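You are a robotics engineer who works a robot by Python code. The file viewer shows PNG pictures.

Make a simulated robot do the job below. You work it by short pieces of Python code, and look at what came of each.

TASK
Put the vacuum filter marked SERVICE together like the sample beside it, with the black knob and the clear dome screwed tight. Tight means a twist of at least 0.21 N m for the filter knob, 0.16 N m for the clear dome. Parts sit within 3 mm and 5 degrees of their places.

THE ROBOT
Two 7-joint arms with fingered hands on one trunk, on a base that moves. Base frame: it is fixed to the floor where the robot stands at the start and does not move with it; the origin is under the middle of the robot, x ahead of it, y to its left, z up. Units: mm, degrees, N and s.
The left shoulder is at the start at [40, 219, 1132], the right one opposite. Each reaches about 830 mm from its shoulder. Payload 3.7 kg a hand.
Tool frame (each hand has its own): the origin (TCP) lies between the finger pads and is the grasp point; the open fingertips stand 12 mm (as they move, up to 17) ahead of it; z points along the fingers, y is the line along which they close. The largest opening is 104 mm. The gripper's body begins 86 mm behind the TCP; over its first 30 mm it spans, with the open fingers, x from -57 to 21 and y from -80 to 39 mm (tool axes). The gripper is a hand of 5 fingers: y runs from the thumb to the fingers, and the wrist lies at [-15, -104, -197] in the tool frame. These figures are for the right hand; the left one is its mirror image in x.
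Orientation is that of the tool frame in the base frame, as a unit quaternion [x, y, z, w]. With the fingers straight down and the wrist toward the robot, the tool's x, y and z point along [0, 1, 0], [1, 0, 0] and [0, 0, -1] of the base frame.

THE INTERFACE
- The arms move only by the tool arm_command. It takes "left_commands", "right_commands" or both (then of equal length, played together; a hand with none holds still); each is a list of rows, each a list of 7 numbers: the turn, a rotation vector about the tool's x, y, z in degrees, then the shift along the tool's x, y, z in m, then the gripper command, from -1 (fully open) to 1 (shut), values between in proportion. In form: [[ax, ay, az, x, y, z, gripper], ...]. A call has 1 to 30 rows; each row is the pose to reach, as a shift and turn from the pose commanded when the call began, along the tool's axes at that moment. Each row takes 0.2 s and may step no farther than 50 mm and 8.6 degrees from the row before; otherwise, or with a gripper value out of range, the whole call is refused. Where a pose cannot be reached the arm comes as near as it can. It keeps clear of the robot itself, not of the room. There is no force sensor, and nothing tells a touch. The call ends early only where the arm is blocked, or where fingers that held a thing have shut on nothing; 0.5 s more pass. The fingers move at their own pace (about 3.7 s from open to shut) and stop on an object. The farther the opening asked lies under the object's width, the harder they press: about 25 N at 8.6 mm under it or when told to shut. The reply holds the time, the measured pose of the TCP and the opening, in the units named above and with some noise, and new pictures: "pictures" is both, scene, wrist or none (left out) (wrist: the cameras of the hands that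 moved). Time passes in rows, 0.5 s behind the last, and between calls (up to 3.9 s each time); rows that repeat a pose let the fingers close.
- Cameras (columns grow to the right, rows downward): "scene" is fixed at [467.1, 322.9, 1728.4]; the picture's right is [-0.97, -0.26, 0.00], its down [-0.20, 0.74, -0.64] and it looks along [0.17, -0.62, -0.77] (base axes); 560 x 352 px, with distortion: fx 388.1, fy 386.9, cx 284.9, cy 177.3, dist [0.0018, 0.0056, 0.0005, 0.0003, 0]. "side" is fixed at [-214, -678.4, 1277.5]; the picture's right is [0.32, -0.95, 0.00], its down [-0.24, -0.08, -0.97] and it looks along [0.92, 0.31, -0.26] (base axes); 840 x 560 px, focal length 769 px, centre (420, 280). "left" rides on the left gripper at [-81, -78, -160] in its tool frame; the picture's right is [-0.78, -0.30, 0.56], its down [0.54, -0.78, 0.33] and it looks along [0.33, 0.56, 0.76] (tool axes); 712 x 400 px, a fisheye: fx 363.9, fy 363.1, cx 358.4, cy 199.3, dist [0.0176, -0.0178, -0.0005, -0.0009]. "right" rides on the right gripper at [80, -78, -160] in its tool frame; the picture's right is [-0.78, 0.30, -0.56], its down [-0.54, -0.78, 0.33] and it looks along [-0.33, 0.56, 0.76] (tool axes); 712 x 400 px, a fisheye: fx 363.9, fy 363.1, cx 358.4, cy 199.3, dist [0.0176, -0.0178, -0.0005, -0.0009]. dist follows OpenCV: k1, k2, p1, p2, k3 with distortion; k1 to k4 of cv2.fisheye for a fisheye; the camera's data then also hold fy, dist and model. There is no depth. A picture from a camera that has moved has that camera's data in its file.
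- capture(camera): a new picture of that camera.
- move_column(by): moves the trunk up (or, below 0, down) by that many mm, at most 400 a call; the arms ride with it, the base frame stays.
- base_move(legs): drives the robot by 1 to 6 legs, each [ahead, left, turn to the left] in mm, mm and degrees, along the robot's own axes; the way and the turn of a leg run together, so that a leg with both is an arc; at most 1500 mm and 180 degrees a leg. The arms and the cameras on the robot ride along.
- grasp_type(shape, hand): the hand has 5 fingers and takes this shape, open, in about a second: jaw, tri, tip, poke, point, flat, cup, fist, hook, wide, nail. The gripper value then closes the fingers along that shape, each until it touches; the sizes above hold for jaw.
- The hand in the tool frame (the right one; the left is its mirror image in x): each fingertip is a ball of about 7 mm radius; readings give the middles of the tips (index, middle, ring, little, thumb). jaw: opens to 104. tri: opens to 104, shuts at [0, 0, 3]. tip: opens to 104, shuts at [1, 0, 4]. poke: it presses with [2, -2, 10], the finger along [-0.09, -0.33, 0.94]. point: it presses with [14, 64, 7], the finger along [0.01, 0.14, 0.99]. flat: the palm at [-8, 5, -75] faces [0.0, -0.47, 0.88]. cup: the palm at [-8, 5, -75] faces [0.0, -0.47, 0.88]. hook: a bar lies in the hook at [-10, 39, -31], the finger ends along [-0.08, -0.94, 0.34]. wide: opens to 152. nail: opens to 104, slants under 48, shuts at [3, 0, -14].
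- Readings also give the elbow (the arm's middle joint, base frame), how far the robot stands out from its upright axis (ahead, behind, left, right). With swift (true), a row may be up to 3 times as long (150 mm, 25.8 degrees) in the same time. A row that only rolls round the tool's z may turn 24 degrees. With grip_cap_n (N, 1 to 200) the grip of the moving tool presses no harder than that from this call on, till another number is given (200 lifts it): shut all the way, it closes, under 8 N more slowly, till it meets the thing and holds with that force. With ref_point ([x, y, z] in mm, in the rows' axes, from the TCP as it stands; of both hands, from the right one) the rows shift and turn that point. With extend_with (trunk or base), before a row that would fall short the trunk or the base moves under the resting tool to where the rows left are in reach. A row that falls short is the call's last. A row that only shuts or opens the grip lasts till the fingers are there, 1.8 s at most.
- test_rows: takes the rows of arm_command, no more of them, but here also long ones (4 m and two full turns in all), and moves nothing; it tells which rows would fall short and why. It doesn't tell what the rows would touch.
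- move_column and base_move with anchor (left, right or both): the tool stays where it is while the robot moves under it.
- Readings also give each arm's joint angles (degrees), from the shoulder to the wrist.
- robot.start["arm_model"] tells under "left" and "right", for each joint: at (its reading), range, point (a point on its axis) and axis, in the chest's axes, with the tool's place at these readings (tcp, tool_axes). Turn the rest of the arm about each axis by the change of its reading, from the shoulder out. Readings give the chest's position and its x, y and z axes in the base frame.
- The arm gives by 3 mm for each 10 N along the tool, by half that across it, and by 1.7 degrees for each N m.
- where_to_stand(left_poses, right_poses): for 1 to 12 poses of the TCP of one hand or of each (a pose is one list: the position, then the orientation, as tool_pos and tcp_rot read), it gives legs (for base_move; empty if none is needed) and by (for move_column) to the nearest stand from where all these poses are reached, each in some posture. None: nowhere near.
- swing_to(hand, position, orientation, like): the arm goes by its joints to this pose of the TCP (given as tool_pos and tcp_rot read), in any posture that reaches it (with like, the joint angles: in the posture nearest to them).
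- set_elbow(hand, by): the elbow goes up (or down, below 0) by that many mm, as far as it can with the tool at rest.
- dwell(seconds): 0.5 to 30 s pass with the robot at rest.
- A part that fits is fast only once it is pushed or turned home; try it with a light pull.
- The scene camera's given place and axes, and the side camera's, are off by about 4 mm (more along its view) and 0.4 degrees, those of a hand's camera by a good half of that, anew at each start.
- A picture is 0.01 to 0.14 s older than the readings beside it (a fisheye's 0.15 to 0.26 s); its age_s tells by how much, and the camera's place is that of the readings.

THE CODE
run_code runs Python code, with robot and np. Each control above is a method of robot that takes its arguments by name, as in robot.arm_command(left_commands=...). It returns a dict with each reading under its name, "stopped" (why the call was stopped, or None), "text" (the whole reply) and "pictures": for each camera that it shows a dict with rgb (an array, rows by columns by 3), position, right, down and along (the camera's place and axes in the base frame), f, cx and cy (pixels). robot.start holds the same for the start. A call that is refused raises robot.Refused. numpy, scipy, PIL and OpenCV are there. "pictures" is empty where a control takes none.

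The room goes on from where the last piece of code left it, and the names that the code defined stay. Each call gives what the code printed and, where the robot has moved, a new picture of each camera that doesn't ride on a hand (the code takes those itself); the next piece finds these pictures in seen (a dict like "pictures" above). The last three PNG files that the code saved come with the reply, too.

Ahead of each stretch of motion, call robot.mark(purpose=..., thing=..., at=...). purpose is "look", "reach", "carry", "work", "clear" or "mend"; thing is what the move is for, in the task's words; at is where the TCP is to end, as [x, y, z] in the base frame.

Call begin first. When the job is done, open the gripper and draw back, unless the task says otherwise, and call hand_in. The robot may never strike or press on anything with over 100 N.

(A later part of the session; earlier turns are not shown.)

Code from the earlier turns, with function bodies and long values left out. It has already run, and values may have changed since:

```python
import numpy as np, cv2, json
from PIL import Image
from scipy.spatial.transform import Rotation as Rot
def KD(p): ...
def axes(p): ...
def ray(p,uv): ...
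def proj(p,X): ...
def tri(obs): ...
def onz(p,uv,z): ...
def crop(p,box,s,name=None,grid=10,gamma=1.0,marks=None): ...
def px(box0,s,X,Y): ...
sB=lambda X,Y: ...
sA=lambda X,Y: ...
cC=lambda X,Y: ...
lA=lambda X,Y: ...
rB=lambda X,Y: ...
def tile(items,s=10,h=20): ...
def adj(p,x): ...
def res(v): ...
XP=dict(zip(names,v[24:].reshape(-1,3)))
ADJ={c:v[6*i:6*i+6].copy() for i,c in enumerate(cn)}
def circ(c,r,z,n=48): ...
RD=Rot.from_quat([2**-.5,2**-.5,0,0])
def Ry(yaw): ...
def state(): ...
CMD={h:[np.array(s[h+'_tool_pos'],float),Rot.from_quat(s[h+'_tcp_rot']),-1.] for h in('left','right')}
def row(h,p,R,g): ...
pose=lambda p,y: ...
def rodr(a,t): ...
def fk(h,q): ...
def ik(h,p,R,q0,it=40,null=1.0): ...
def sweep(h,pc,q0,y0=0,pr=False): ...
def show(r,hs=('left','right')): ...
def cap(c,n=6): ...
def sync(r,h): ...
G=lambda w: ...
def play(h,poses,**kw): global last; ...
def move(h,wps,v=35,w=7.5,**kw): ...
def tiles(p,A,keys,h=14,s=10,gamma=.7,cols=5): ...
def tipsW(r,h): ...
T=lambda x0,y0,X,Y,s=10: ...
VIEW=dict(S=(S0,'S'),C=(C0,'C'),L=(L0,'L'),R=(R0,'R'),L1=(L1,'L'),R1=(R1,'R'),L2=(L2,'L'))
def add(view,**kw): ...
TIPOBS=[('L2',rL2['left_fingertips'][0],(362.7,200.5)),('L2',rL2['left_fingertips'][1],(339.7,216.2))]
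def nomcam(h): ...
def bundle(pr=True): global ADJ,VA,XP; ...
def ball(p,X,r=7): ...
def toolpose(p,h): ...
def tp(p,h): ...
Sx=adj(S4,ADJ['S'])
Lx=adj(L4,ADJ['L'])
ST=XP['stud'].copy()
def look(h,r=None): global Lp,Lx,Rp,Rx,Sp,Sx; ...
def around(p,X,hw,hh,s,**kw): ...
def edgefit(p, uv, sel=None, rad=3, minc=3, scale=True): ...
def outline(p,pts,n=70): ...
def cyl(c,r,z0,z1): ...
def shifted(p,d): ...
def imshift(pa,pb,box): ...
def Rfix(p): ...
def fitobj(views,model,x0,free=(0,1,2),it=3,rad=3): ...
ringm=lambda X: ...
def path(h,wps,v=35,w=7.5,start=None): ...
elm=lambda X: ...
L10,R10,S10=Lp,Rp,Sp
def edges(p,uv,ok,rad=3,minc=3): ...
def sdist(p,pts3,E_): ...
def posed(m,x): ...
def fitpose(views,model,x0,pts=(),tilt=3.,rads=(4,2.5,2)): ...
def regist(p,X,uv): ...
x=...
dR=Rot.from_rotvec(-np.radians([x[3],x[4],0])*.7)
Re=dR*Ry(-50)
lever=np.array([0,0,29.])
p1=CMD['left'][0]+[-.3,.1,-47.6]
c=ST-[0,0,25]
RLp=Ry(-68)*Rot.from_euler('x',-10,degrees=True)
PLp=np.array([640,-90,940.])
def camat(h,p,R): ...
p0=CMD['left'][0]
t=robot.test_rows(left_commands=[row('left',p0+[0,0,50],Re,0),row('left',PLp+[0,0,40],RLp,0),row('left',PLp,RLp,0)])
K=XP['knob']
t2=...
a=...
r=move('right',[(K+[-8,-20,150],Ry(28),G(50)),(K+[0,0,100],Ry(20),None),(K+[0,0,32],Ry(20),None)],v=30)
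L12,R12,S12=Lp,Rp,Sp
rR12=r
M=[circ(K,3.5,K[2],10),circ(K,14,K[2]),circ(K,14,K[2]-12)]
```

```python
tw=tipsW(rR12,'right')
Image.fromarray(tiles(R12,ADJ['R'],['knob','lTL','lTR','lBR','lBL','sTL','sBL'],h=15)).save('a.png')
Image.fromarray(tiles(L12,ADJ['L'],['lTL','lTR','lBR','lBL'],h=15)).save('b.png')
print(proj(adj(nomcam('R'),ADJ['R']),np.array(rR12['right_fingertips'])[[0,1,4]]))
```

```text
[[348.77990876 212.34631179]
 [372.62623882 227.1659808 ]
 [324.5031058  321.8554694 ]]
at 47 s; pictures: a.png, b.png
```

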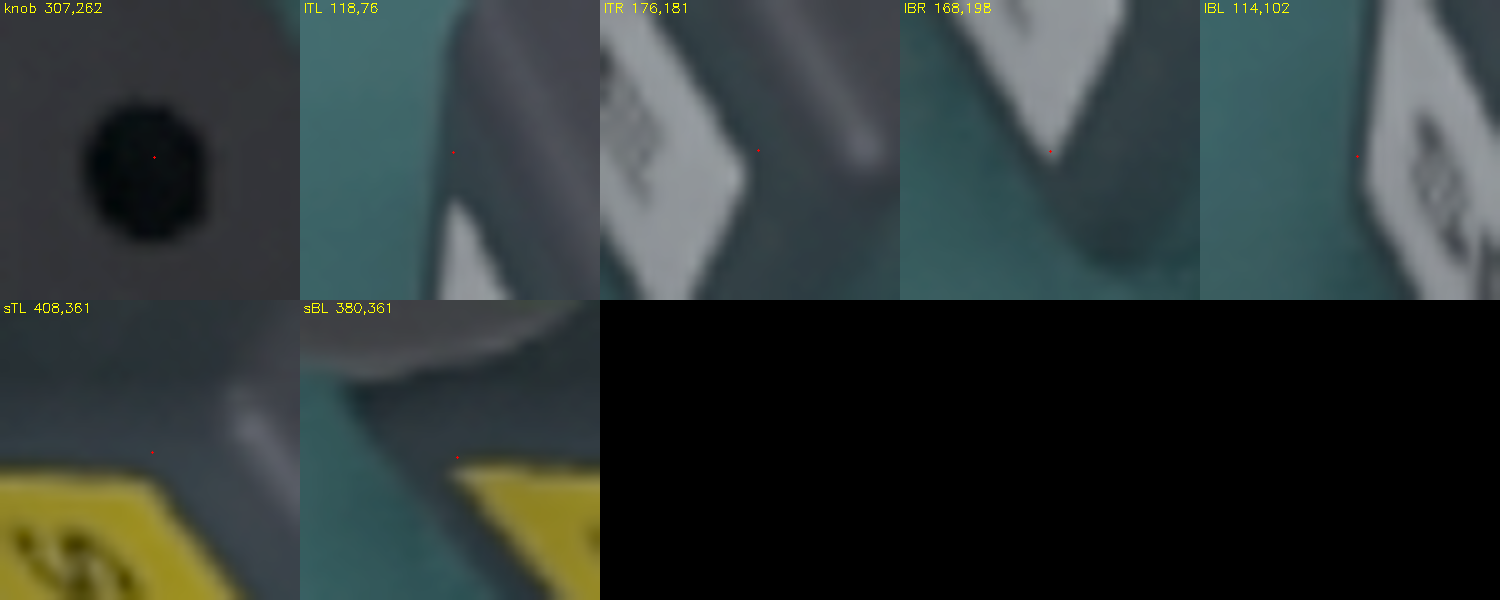

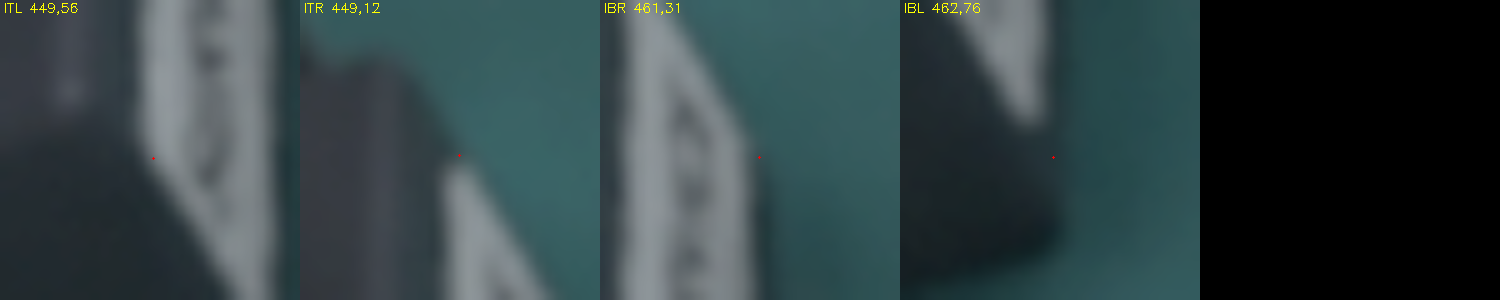

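```python
VIEW['R12']=(R12,'R')
add('R12',knob=T(307,262,147,172),lTL=T(118,76,449,186),lTR=T(176,181,750,176),lBR=T(168,198,1052,172),lBL=T(114,102,1363,185),sTL=T(408,361,150,478),sBL=T(380,361,445,465))
TIPOBS+=[('R12',rR12['right_fingertips'][0],(350.1,214.1)),('R12',rR12['right_fingertips'][1],(372.9,228.7))]
bundle()
K=XP['knob'];ST=XP['stud'].copy()
xc=toolpose(R12,'R')[0]+(VA['R12']['position']-adj(R12,ADJ['R'])['position']);print('tcp',xc)
d=K+[0,0,-2.3]-xc+Ry(20).apply([0,1.0,0]);print(d)
assert np.abs(d[:2]).max()<4
r=move('right',[(CMD['right'][0]+d,Ry(20),G(44))],v=14);show(r,['right'])
look('right',r)
KNOB=np.vstack([cyl((0,0),14,4,16),cyl((0,0),9,0,4)])
f=edgefit(Rx,outline(Rx,KNOB+K-[0,0,16]),None,rad=5);print(f)
u,v_=proj(Rx,K)[0].round().astype(int);col=Rp['rgb'][v_,u];print(col)
if f[1]>40 and np.abs(f[0][:2]).max()<4 and col[1]<30:
    r=play('right',[[CMD['right'][0],Ry(20),1]],grip_cap_n=10);show(r,['right']);look('right',r)
R13=Rp
M=[circ(K,4,K[2],10),circ(K,14,K[2]),circ(K,14,K[2]-12)]
around(Rx,K,80,75,6,name='b.png',gamma=.6,M=M);
```

```text
cost 41.338859637237896 118
[[-4.13 -0.57 -7.99  0.06  0.02  0.07]
 [-0.81  3.14 -1.22  0.23  0.16  0.01]
 [-1.63  0.97  0.95  0.2   0.01 -0.06]
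 [ 1.07 -2.03 -2.79  0.16 -0.32 -0.05]
 [ 0.28 -0.31  0.09 -0.03 -0.    0.02]
 [ 0.06  0.17 -0.32  0.04 -0.03  0.02]
 [-0.03  0.35 -0.42  0.04 -0.01 -0.04]
 [-0.01  0.18  0.49  0.01 -0.04 -0.01]
 [-0.06  0.13  0.38  0.01 -0.01  0.02]
 [ 0.22 -0.33 -0.26 -0.03  0.02 -0.02]] ['L', 'R', 'L1', 'R1', 'L2', 'R12']
ring [ 556.4 -181.6  863. ] [0.8 0.6 1.4]
knob [ 627.6 -424.7  866.9] [0.9 0.6 1.3]
elem [812.2   4.8 890.9] [1.4 0.9 1.7]
stud [ 632.7 -314.2  978. ] [0.8 0.6 1.2]
sknob [ 655.8 -549.3  981. ] [1.7 0.8 1.3]
tNL [511.6 101.7 849.3] [1.5 1.4 1.8]
tFL [956.9  50.  849.3] [2.  1.4 1.8]
tFR [ 865.6 -745.9  849.3] [3.3 1.7 1.8]
tcp [ 628.83249115 -423.82485059  897.80648957]
[ -0.26769808  -0.56044431 -33.20920915]
t 48.3 stopped None base [209.7, -43.4, -0.1] chest [213.0, -50.1, 1129.9]
right [627.3, -425.2, 865.3] yaw,ty,tx [20.36  0.28  0.2 ] gap 42.5 
  q [-12.7, 83.2, 4.3, 116.0, 76.3, -48.6, 6.7] elbow [260.6, -582.2, 1091.3] 
  tips [[9.6, 30.3, 4.0], [-9.2, 29.1, 4.4], [-24.7, -7.2, -55.4], [-35.2, -7.9, -62.0], [0.4, -30.4, 2.8]]
tcp(cam) [ 628.1 -425.9  864. ] [20.44  0.09  0.13]
meas-cmd [ 0.2  0.2 -1.5] mean [ 0.1  0.5 -1.6]
(array([2.87747238, 0.65930577, 0.47888925]), 70, np.float64(0.2910359678594511))
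[3 4 4]
t 50.0 stopped None base [209.7, -43.4, -0.1] chest [213.1, -50.0, 1129.9]
right [627.4, -425.1, 865.4] yaw,ty,tx [20.36  0.19  0.13] gap 23.0 
  q [-12.8, 83.2, 4.3, 116.0, 76.3, -48.5, 6.8] elbow [260.6, -582.2, 1091.3] 
  tips [[8.1, 18.2, 4.2], [-8.7, 17.6, 3.6], [-25.3, -7.3, -60.0], [-35.5, -6.6, -65.6], [0.2, -20.2, 3.1]]
tcp(cam) [ 628.3 -425.9  864.3] [20.43  0.06  0.11]
meas-cmd [ 0.3  0.2 -1.3] mean [ 0.1  0.4 -1.5]
box 269 191 scale 6
at 50 s; pictures: scene, side, b.png
```

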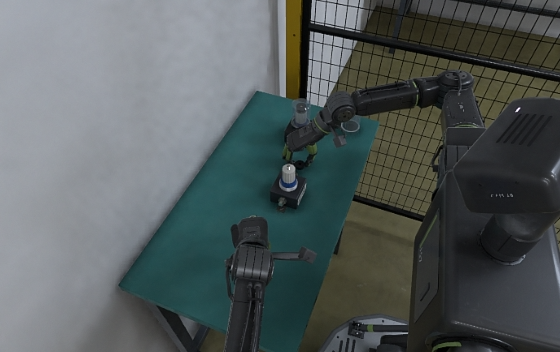

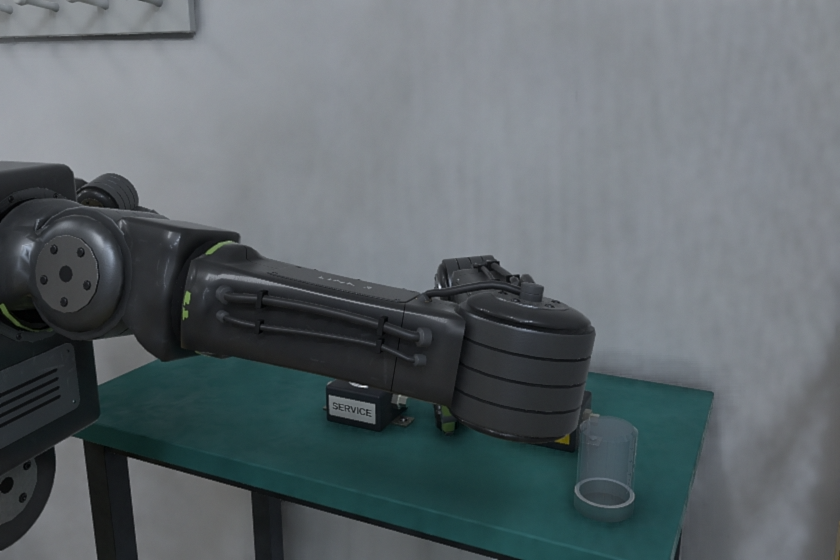

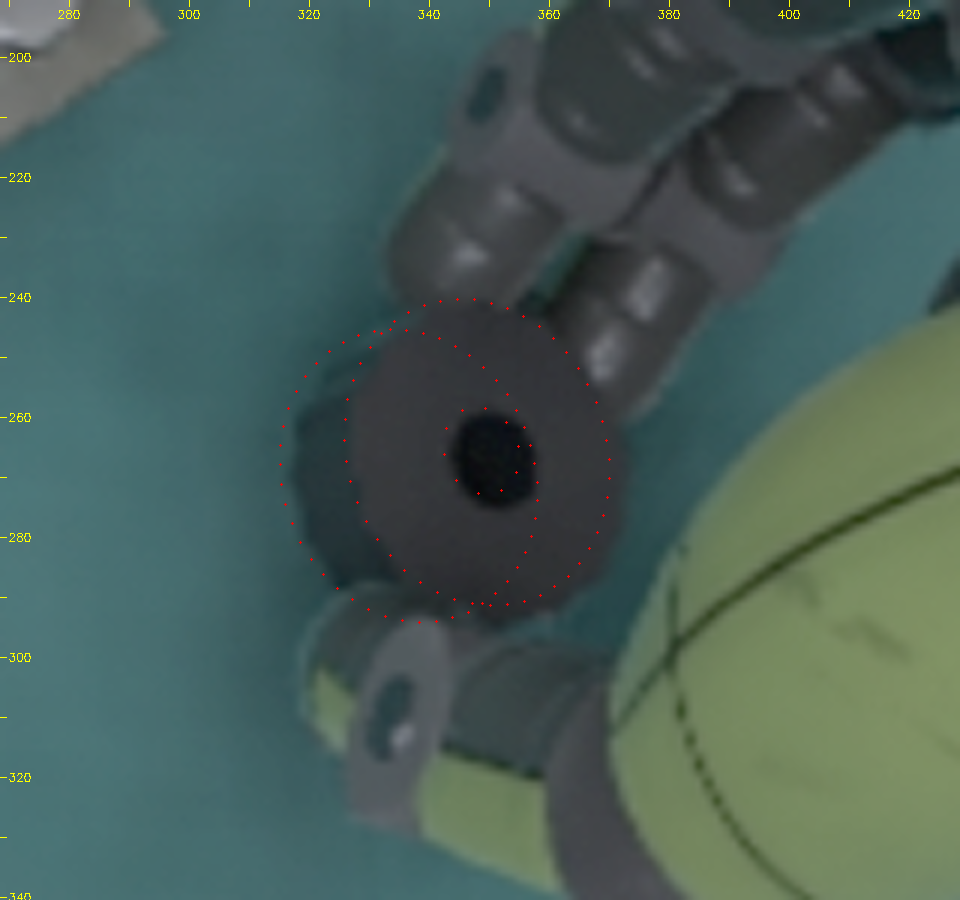

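```python
RLp2=Ry(-68)*Rot.from_euler('x',-26,degrees=True);PLp2=np.array([645,-108,930.])
cc=camat('L',PLp2,RLp2);print(cc['position'],proj(cc,[ST,ST+[0,0,40],ST+[0,0,100],ST-[0,0,80]]))
print(robot.test_rows(left_commands=[row('left',PLp2,RLp2,0)])['text'])
ys=(60,90,120,140,150,160,170,180,150,100,50,0,-30,-50,-60,-70,-80,-90,-100,-110)
t2=robot.test_rows(right_commands=[row('right',K+[0,0,140],Ry(30),1)]+[row('right',ST+[0,0,15],Ry(y),1) for y in ys]);print(t2['text'],list(enumerate(ys,2)))
```

```text
[ 519.87473749   -7.60392481 1039.60006031] [[403.47049747  30.91194757]
 [375.23580312  -4.20674646]
 [330.04650575 -55.88904117]
 [452.70817938  97.84531851]]
every row is in reach
left fingertips at the last pose, as now bent (base frame): [[650.0, -141.0, 941.0], [666.0, -134.0, 940.0], [658.0, -70.0, 976.0], [667.0, -63.0, 981.0], [635.0, -81.0, 911.0]]
every row is in reach
right fingertips at the last pose, as now bent (base frame): [[634.0, -334.0, 988.0], [619.0, -328.0, 988.0], [612.0, -299.0, 1052.0], [602.0, -295.0, 1058.0], [640.0, -295.0, 989.0]] [(2, 60), (3, 90), (4, 120), (5, 140), (6, 150), (7, 160), (8, 170), (9, 180), (10, 150), (11, 100), (12, 50), (13, 0), (14, -30), (15, -50), (16, -60), (17, -70), (18, -80), (19, -90), (20, -100), (21, -110)]
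at 50 s; pictures: scene, side
```

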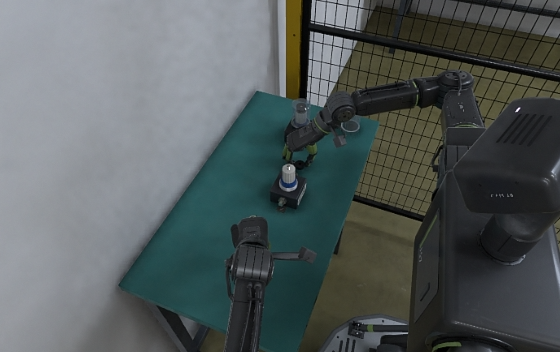

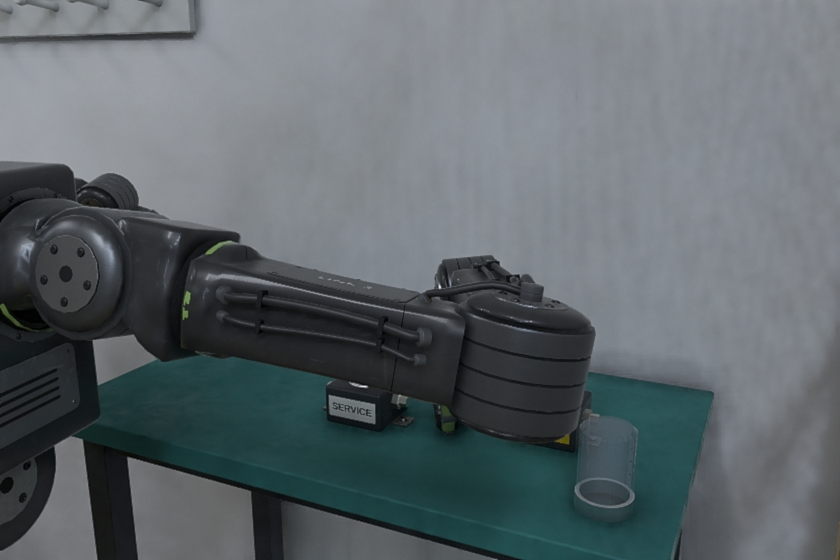

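```python
RLp2=Ry(-68)*Rot.from_euler('x',-32,degrees=True);PLp2=np.array([645,-118,972.])
cc=camat('L',PLp2,RLp2);print(cc['position'],proj(cc,[ST,ST+[0,0,40],ST+[0,0,100],ST-[0,0,80]]))
def play2(pl,pr,**kw):
    global last
    n=max(len(pl),len(pr));pl=pl+[pl[-1]]*(n-len(pl));pr=pr+[pr[-1]]*(n-len(pr));assert n<=30,n
    L=[row('left',*x) for x in pl];R=[row('right',*x) for x in pr]
    t=robot.test_rows(left_commands=L,right_commands=R)['text'];assert 'fall short' not in t,t
    last=robot.arm_command(left_commands=L,right_commands=R,**kw)
    if last['stopped'] is not None:
        print('STOPPED',last['text']);sync(last,'left');sync(last,'right')
    else: CMD['left']=list(pl[-1]);CMD['right']=list(pr[-1])
    return last
p0=CMD['right'][0]
tgt=np.array([ST[0],ST[1]-.3,998.5])
robot.mark(purpose='carry',thing='black knob',at=[ST[0],ST[1],991])
pr=path('right',[(p0+[0,0,50],Ry(20),1),(p0+[0,0,110],Ry(35),1),(p0+[1,25,142],Ry(62),1),(tgt+[0,-12,10],Ry(132),1),(tgt,Ry(150),1)],v=28,w=8.2)
r=play2(path('left',[(PLp2,RLp2,None)],v=10,w=3),pr);show(r)
look('right',r);L14,R14,S14=Lp,Rp,Sp
M=[circ(ST,3.2,ST[2],10),circ(ST,17,965),circ(ST,24.3,900),circ(ST,4,999,10),circ(ST,14,999),circ(ST,9,983,20)]
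c=ST-[0,0,15]
around(Sx,c,50,50,8,name='a.png',gamma=.7,M=M);around(Rx,c,90,75,5,name='b.png',gamma=.6,M=M);around(Lx,c,65,65,7,name='c.png',gamma=.6,M=M);
```

```text
[ 515.87033562   -7.69268239 1066.37002655] [[440.83925248  87.40517638]
 [414.94539117  52.43367834]
 [372.55421524  -0.6792739 ]
 [485.13542795 152.27875026]]
t 54.5 stopped None base [209.7, -43.4, -0.1] chest [213.5, -48.6, 1131.4]
left [645.8, -117.6, 972.3] yaw,ty,tx [-70.89 -11.44 -30.13] gap 52.7 
  q [74.0, 37.5, -80.4, 116.9, 58.9, -28.1, 21.2] elbow [504.3, 351.0, 1062.4] 
  tips [[-8.4, 33.6, 4.2], [9.1, 33.0, 3.7], [24.5, -7.1, -56.9], [36.0, -8.4, -61.7], [0.3, -33.4, 2.9]]
right [633.8, -312.8, 997.5] yaw,ty,tx [150.16   0.31   0.08] gap 22.3 
  q [-57.6, 138.0, 48.9, 80.9, 147.6, -98.4, -124.0] elbow [465.4, -469.7, 1251.3] 
  tips [[9.1, 17.7, 4.2], [-8.7, 17.6, 3.6], [-25.7, -3.6, -65.0], [-37.2, -5.8, -70.0], [0.2, -20.2, 3.1]]
tcp(cam) [ 631.7 -313.3  996.4] [150.12   0.43   0.21]
meas-cmd [ 0.1  1.5 -1.5] mean [ 0.1  0.7 -1.5]
box 316 283 scale 8
box 228 204 scale 5
box 386 34 scale 7
at 54 s; pictures: scene, side, a.png, b.png, c.png
```

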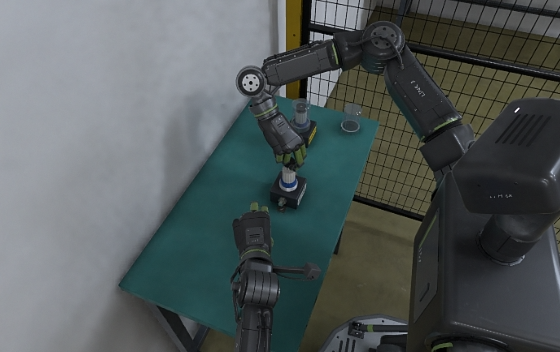

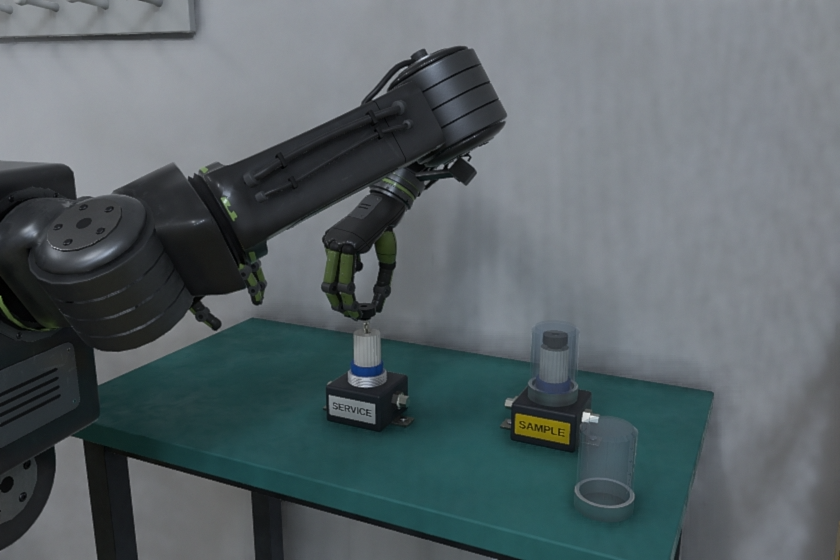

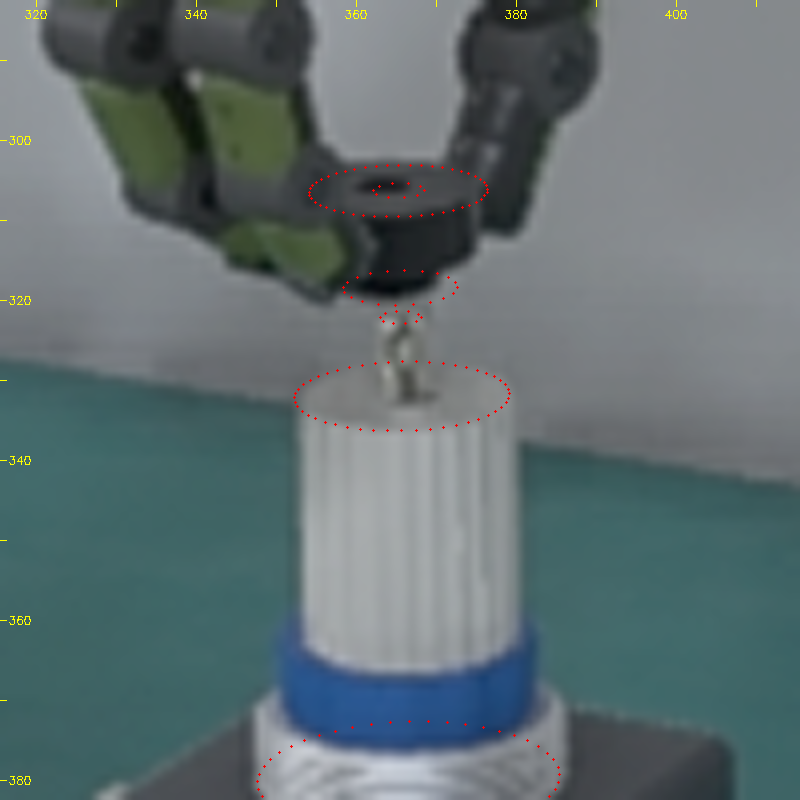

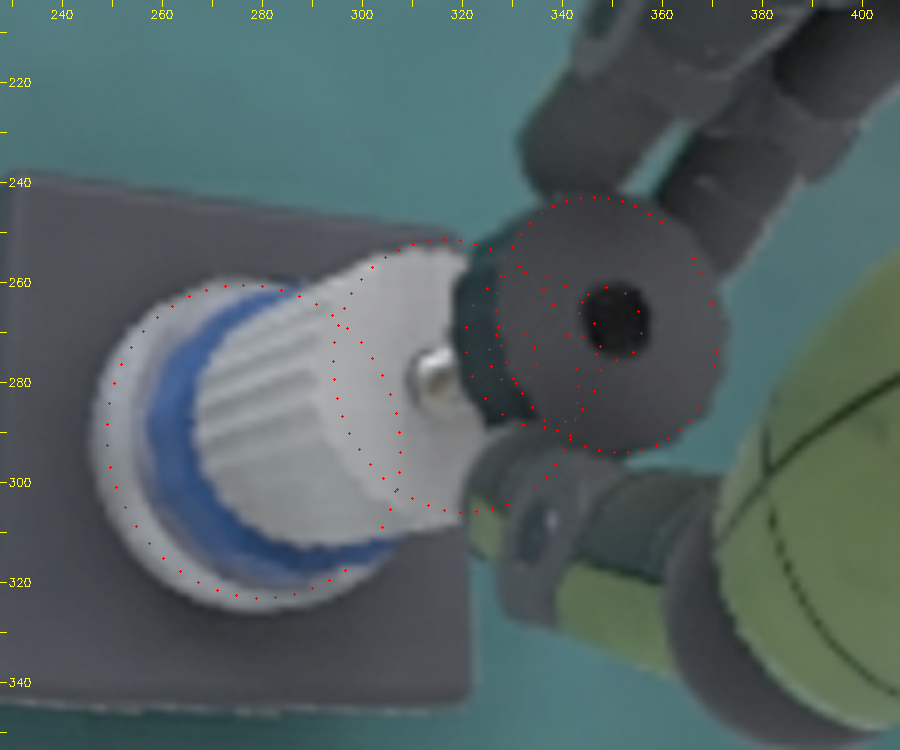

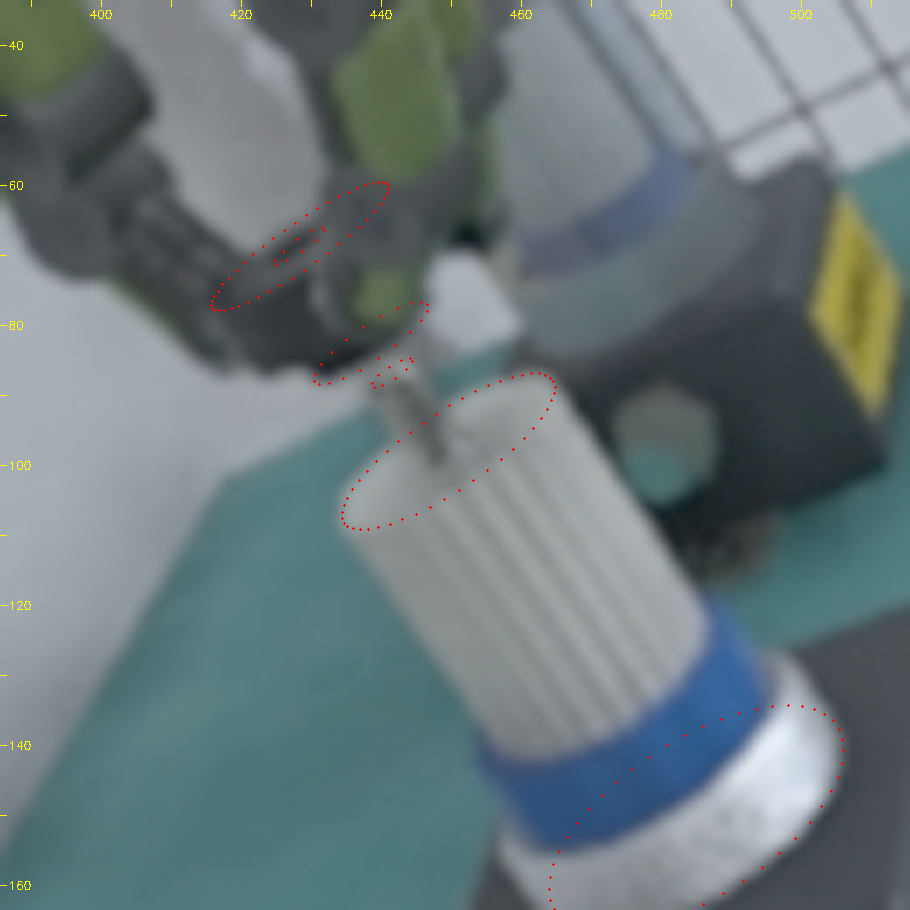

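```python
BOSS=cyl(ST,24.4,899.3,912.6)
def regboss(p,pr=True):
    # register a hand camera on the lower outline of the threaded boss
    B=np.array([ST[0],ST[1],903]);
    for k in range(2):
        cu=proj(p,B)[0];up=proj(p,B+[0,0,10])[0]-cu;up/=np.linalg.norm(up)
        f=edgefit(p,outline(p,BOSS),lambda uv:(uv-cu)@up<3,rad=4 if k==0 else 2,minc=6,scale=False)
        p=regist(p,B,cu+f[0])
    if pr: print(f)
    return p
Sf=regboss(Sx);Rf=regboss(Rx);Lf=regboss(Lx)
X,e=tri([(Sf,(363.6,305.75)),(Rf,(350.7,267.3)),(Lf,(427.4,68.6))]);print(X,X-ST,e)
X2,e=tri([(Sf,(363.6,305.75)),(Rf,(350.7,267.3))]);print(X2,X2-ST,e)
n=adj(nomcam('R'),ADJ['R']);print('knob in tool',onz(n,(350.7,267.3),-2),onz(n,(350.7,267.3),-3))
print(proj(Sf,ST),proj(Rf,[ST[0],ST[1],965]),proj(Lf,ST))
```

```text
cam shift [-0.35  0.05 -0.75]
cam shift [-0.02  0.07  0.02]
(array([0.05484008, 0.01389439]), 37, np.float64(0.10609713423504141))
cam shift [-1.02  1.9   0.89]
cam shift [0.07 0.02 0.  ]
(array([-0.03840215, -0.08290506]), 36, np.float64(0.31305710878959536))
cam shift [-1.2   0.03 -0.92]
cam shift [ 0.02 -0.04  0.09]
(array([0.05832849, 0.08610589]), 36, np.float64(0.16484830876667167))
[ 631.2698222  -311.74103028  999.26131654] [-1.38997102  2.47929474 21.23062527] [array([-0.3, -0.1]), array([-0.9,  0.3]), array([-0.1, -0.1])]
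[ 631.25331207 -311.79859585  999.37635661] [-1.40648115  2.42172916 21.34566534] [array([-0.3, -0.2]), array([-0.8,  0.2])]
knob in tool [-0.33930697 -0.24919943 -2.        ] [ 0.16886896 -0.72879248 -3.        ]
[[365.80277225 321.57366731]] [[316.24779082 280.30619255]] [[439.98626197  86.62921625]]
at 54 s; pictures: none, as the robot has not moved
```

```python
p1=CMD['right'][0]+[1.4,-2.4,0]
r=move('right',[(p1-[0,0,2],Ry(150),1),(p1-[0,0,8.5],Ry(150),1)],v=2.2);show(r,['right'])
def knobpics(z):
    M=[circ(ST,17,965),circ(ST,24.3,900),circ(ST,4,z,10),circ(ST,14,z),circ(ST,9,z-16,20)]
    c=ST-[0,0,5]
    a=around(Sx,c,35,35,8,gamma=.7,M=M);b=around(Rx,c,70,70,4,gamma=.55,M=M);d=around(Lx,c,40,40,7,gamma=.6,M=M)
    Image.fromarray(np.hstack([a,b,d])).save('a.png')
def hole(p,box=(335,250,370,285),th=25):
    x0,y0,x1,y1=box;g=p['rgb'][y0:y1,x0:x1].astype(float).mean(2);th=(g.min()+np.median(g))/2
    n,lab=cv2.connectedComponents((g<th).astype(np.uint8));k=lab[np.unravel_index(np.argmin(cv2.blur(g,(5,5))),g.shape)];ys,xs=np.nonzero(lab==k);return np.array([xs.mean()+x0,ys.mean()+y0]).round(2),len(xs)
look('right',r);print(hole(R14),hole(Rp));knobpics(991)
```

```text
t 56.0 stopped None base [209.7, -43.4, -0.1] chest [213.5, -48.6, 1131.4]
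right [633.5, -315.3, 989.5] yaw,ty,tx [150.     0.37   0.18] gap 21.9 
  q [-58.5, 137.8, 48.6, 80.7, 147.0, -97.8, -124.7] elbow [466.8, -468.0, 1248.4] 
  tips [[9.1, 17.7, 4.2], [-8.7, 17.6, 3.6], [-25.7, -3.6, -65.0], [-37.2, -5.8, -70.0], [0.2, -20.2, 3.1]]
tcp(cam) [ 633.6 -316.3  989. ] [150.12   0.35   0.19]
meas-cmd [-0.5  1.1 -0.7] mean [-0.   0.8 -1.4]
(array([350.8, 267.6]), 161) (array([350.32, 267.41]), 176)
box 331 291 scale 8
box 266 201 scale 4
box 405 51 scale 7
at 56 s; pictures: scene, side, a.png
```

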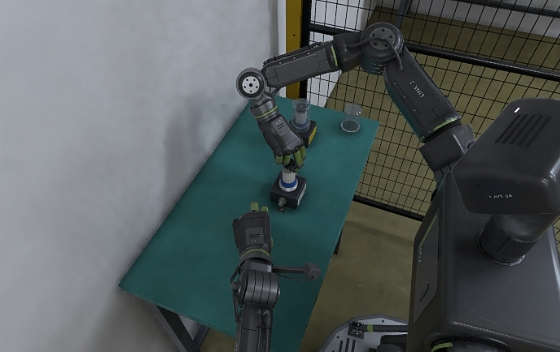

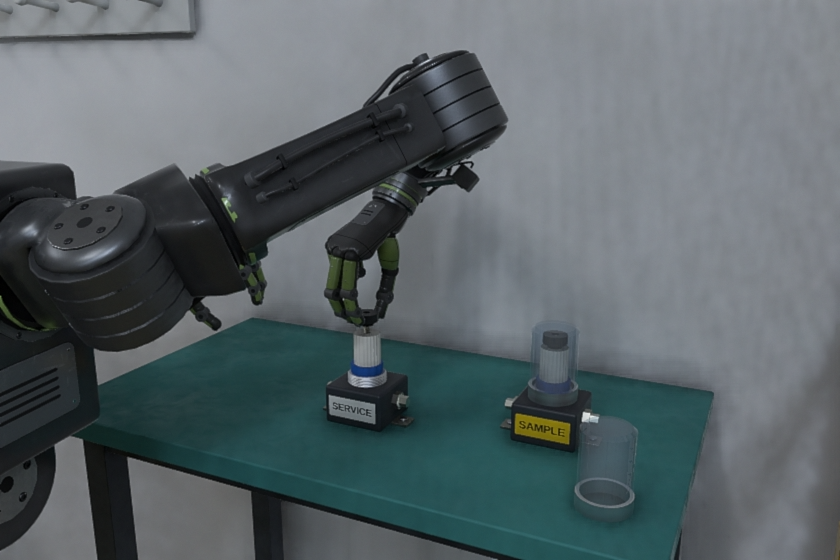

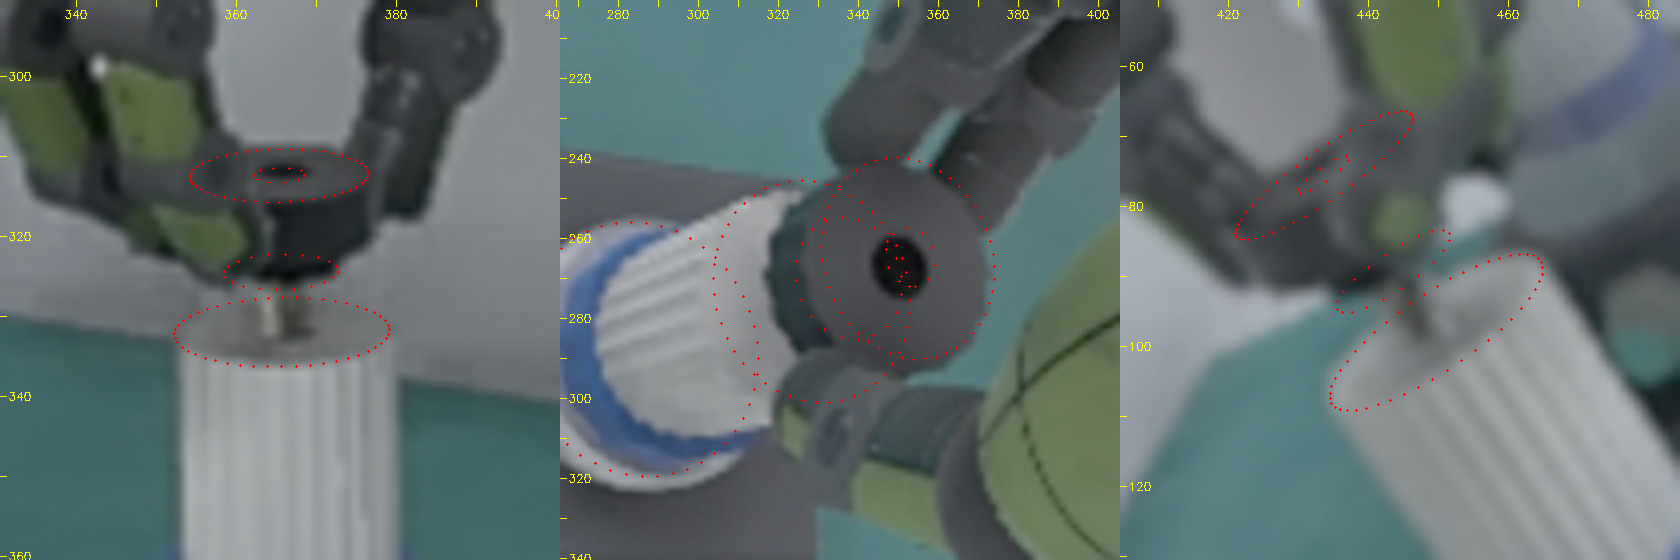

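```python
S15,R15,L15=Sp,Rp,Lp
r=move('right',[(CMD['right'][0]-[0,0,3],Ry(150),1)],v=4);show(r,['right'])
look('right',r);print(hole(R15),hole(Rp));print('knob',imshift(S15,Sp,(358,306,378,326)),'hand',imshift(S15,Sp,(322,200,410,260)));knobpics(988)
```

```text
t 56.5 stopped None base [209.7, -43.4, -0.1] chest [213.6, -48.6, 1131.4]
right [634.3, -316.3, 987.0] yaw,ty,tx [150.     0.37   0.18] gap 21.9 
  q [-58.7, 137.8, 48.6, 80.8, 146.9, -97.5, -124.8] elbow [467.8, -469.4, 1248.3] 
  tips [[9.1, 17.7, 4.2], [-8.7, 17.6, 3.6], [-25.7, -3.6, -65.0], [-37.2, -5.8, -70.0], [0.2, -20.2, 3.1]]
tcp(cam) [ 633.6 -315.9  986.7] [150.18   0.3    0.22]
meas-cmd [-0.1  0.8 -0.2] mean [-0.   0.8 -1.2]
(array([350.32, 267.41]), 176) (array([350.41, 267.57]), 172)
knob (array([-0.00751667,  1.9452288 ], dtype=float32), 0.9940810194078611) hand (array([-0.09068768,  1.7498033 ], dtype=float32), 0.9921907307092213)
box 331 291 scale 8
box 268 200 scale 4
box 405 51 scale 7
at 57 s; pictures: scene, side, a.png
```

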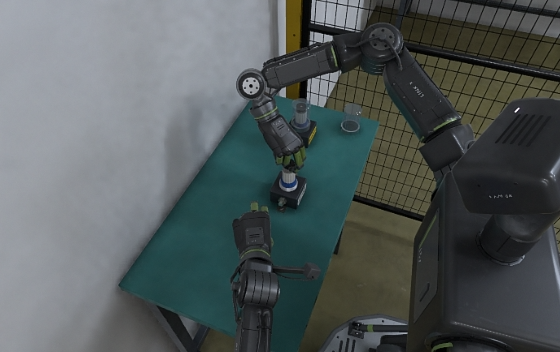

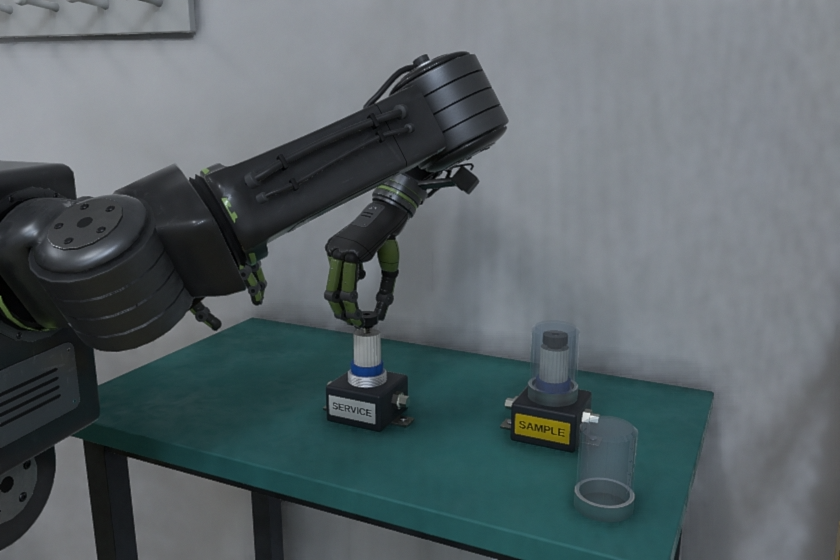

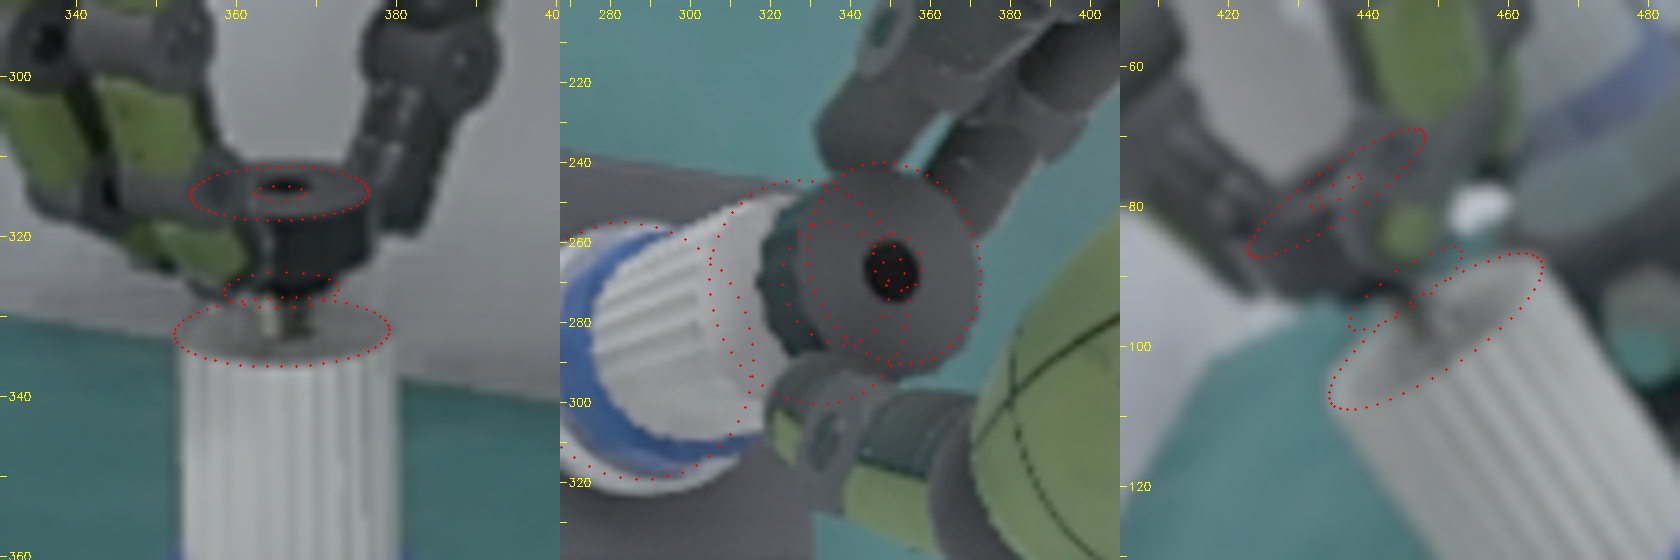

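```python
look('right');S16,R16,L16=Sp,Rp,Lp;print('settled',imshift(S15,S16,(358,306,378,326)),hole(R16))
robot.mark(purpose='work',thing='black knob',at=[ST[0],ST[1],979])
r=move('right',[(CMD['right'][0]-[0,0,2.5],Ry(150),1)],v=2);show(r,['right'])
look('right',r);print(hole(R15),hole(Rp));print('knob',imshift(S16,Sp,(358,308,378,326)),'hand',imshift(S16,Sp,(322,200,410,260)));knobpics(986)
```

```text
tcp(cam) [ 633.6 -315.9  986.7] [150.18   0.3    0.22]
settled (array([-0.01819297,  1.9553541 ], dtype=float32), 0.9940103842551086) (array([350.4 , 267.53]), 173)
t 57.3 stopped None base [209.7, -43.4, -0.1] chest [213.9, -48.4, 1131.4]
right [634.6, -315.9, 984.7] yaw,ty,tx [150.     0.37   0.18] gap 22.2 
  q [-59.0, 137.7, 48.5, 80.9, 146.8, -97.1, -124.9] elbow [467.6, -471.4, 1245.5] 
  tips [[9.1, 17.7, 4.2], [-8.7, 17.6, 3.6], [-25.7, -3.6, -65.0], [-37.2, -5.8, -70.0], [0.2, -20.2, 3.1]]
tcp(cam) [ 634.1 -315.5  983.9] [150.05   0.35   0.27]
meas-cmd [ 0.3  1.2 -0.2] mean [ 0.   0.8 -0.9]
(array([350.32, 267.41]), 176) (array([350.8 , 267.66]), 174)
knob (array([-0.22140852,  2.5044684 ], dtype=float32), 0.9850576777715654) hand (array([-0.2884475,  2.3663194], dtype=float32), 0.97796741266508)
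box 331 291 scale 8
box 270 198 scale 4
box 405 51 scale 7
at 57 s; pictures: scene, side, a.png
```

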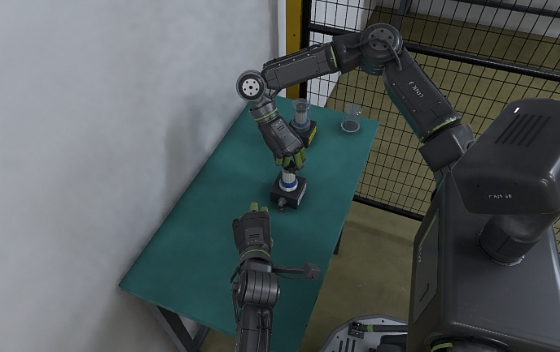

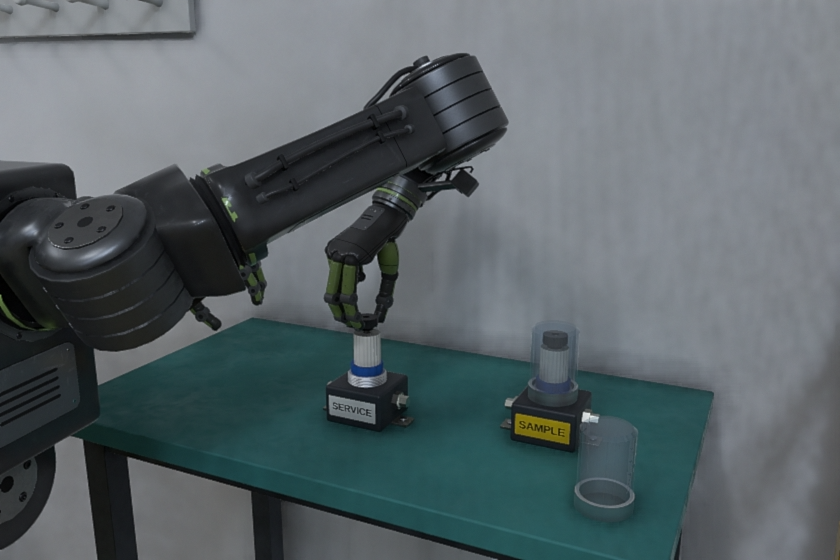

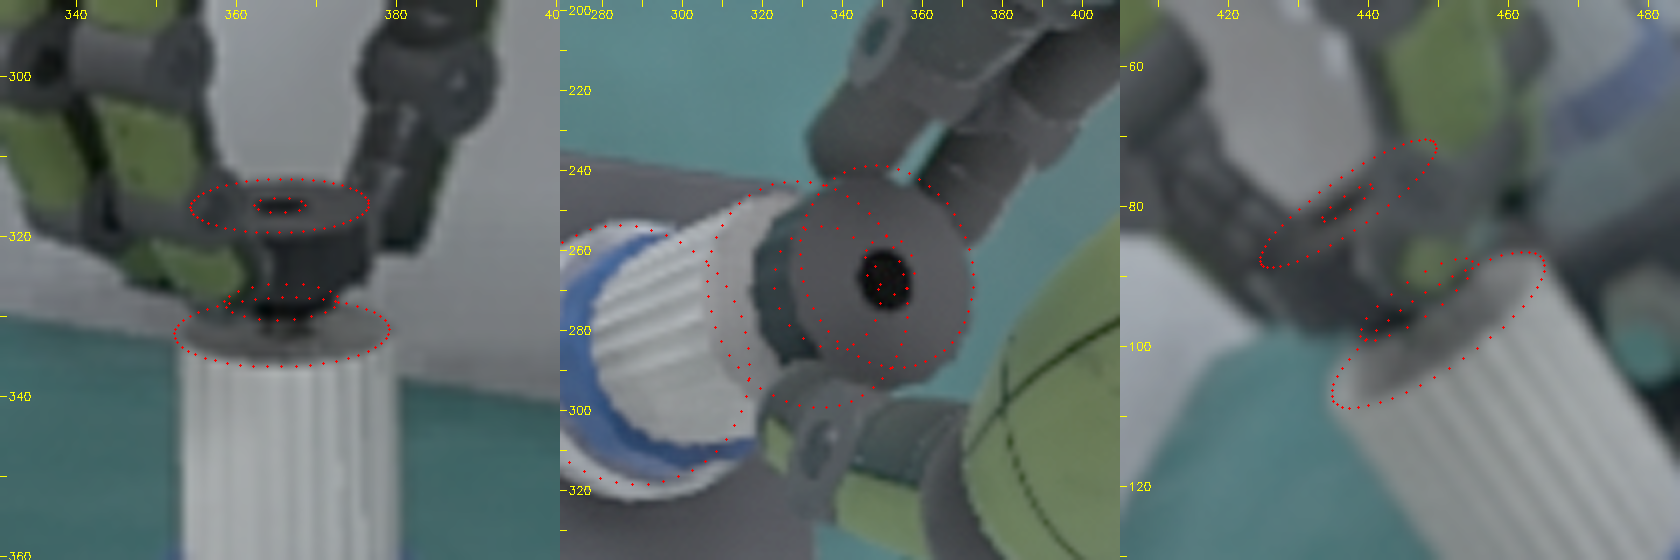

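```python
S17,R17,L17=Sp,Rp,Lp
r=move('right',[(CMD['right'][0]-[0,0,3.2],Ry(150),1)],v=2.5);show(r,['right'])
look('right',r);print(hole(R15),hole(Rp));print('knob',imshift(S17,Sp,(358,310,378,326)),'hand',imshift(S17,Sp,(322,200,410,260)));knobpics(983)
```

```text
t 58.3 stopped None base [209.7, -43.4, -0.1] chest [213.3, -48.5, 1131.4]
right [634.9, -315.1, 982.6] yaw,ty,tx [150.     0.21   0.14] gap 23.0 
  q [-59.2, 137.8, 48.5, 80.8, 146.7, -97.0, -125.0] elbow [466.2, -467.8, 1247.2] 
  tips [[9.4, 17.3, 2.9], [-8.7, 17.6, 3.6], [-25.7, -3.6, -65.0], [-37.2, -5.8, -70.0], [0.2, -20.2, 3.1]]
tcp(cam) [ 632.2 -315.3  982.8] [150.08   0.26   0.33]
meas-cmd [-0.5  1.7  1.4] mean [-0.1  1.1 -0.4]
(array([350.32, 267.41]), 176) (array([351.47, 267.62]), 173)
knob (array([-0.03141285,  0.11142789], dtype=float32), 0.9910119381724432) hand (array([-0.03666617,  0.7365789 ], dtype=float32), 0.9956809957512378)
box 331 291 scale 8
box 271 201 scale 4
box 405 51 scale 7
at 58 s; pictures: scene, side, a.png
```

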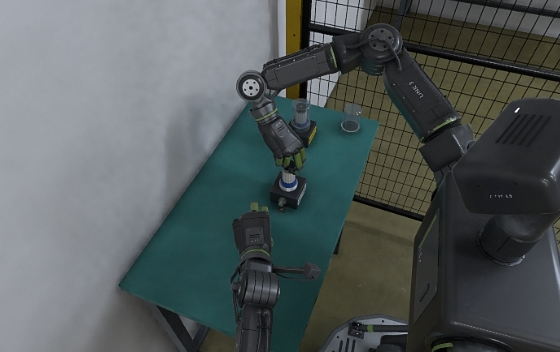

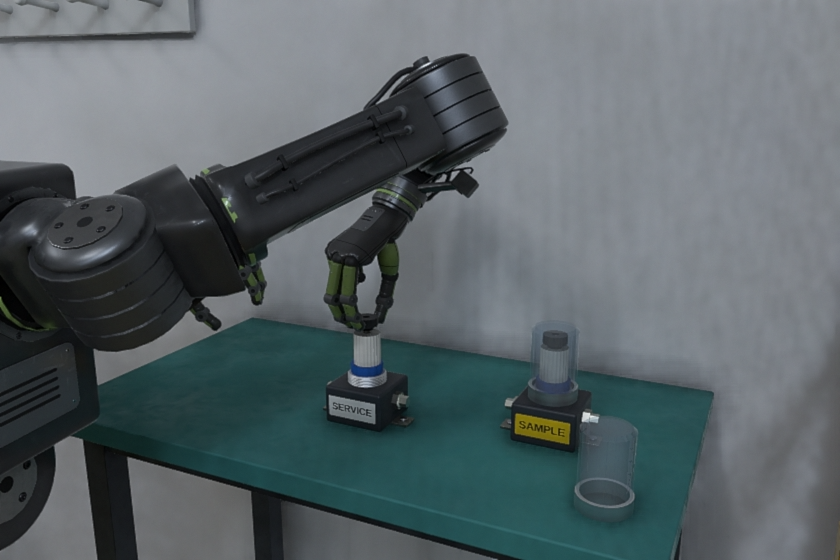

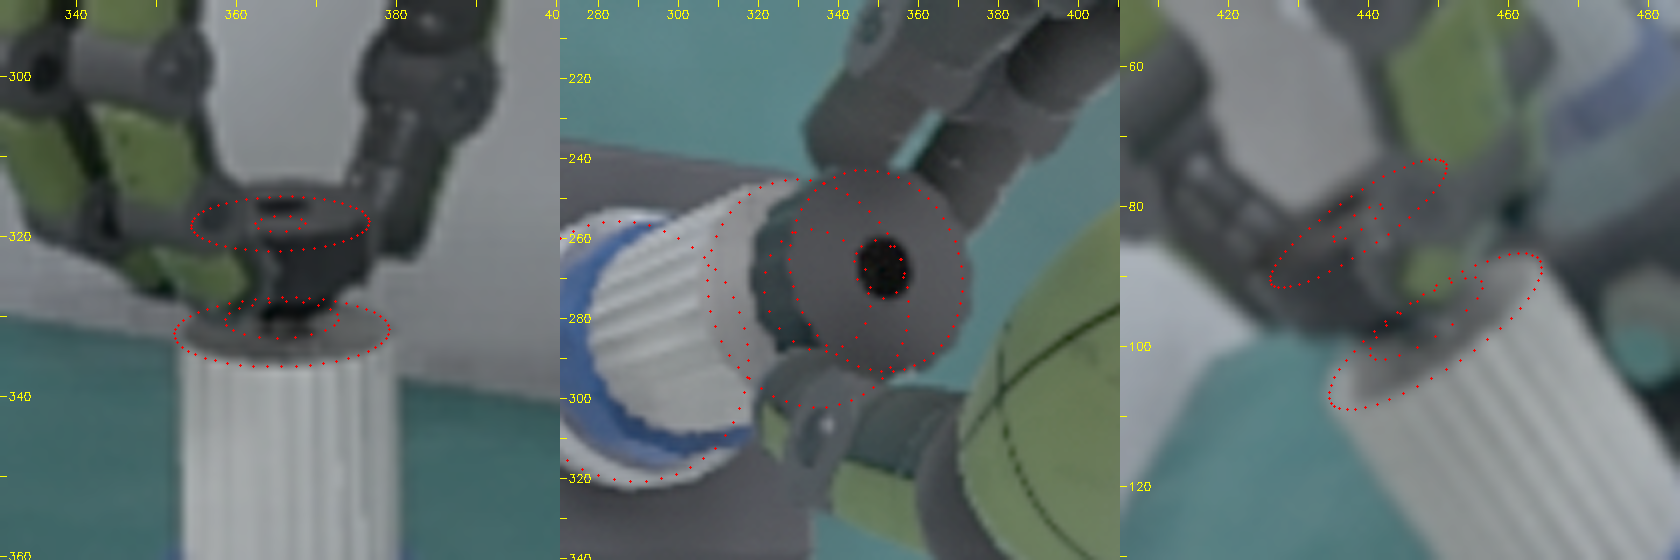

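```python
S18,R18,L18=Sp,Rp,Lp
def yawof(h='right'): return (CMD[h][1]*RD.inv()).as_euler('zyx',degrees=True)[0]
def turn(y0,y1,step=15,p=None,g=1,dz=0):
    p=CMD['right'][0] if p is None else np.array(p,float)
    n=max(1,int(np.ceil(abs(y1-y0)/step-1.1)));st=np.r_[.5,np.ones(n),.5,.1];u=np.cumsum(st)/st.sum()
    return [[p+[0,0,dz*k],Ry(y0+(y1-y0)*k),g] for k in u]
r=play('right',turn(150,30));show(r,['right'])
look('right',r);print(hole(R15),hole(Rp));knobpics(984)
```

```text
t 60.8 stopped None base [209.7, -43.4, -0.1] chest [213.3, -48.2, 1131.9]
right [634.5, -315.9, 982.5] yaw,ty,tx [30.15  0.04  0.16] gap 23.6 
  q [-15.7, 137.1, 0.7, 123.8, 125.8, -15.3, -2.6] elbow [332.2, -480.0, 1349.6] 
  tips [[9.4, 17.3, 2.9], [-8.7, 17.2, 4.2], [-25.7, -3.6, -65.0], [-37.2, -5.8, -70.0], [0.2, -20.2, 3.1]]
tcp(cam) [ 632.6 -316.2  980.7] [30.15  0.06 -0.07]
meas-cmd [-0.5  0.9  0.3] mean [-0.2  1.2 -0.2]
(array([350.32, 267.41]), 176) (array([351.66, 267.31]), 165)
box 331 291 scale 8
box 269 197 scale 4
box 405 51 scale 7
at 61 s; pictures: scene, side, a.png
```

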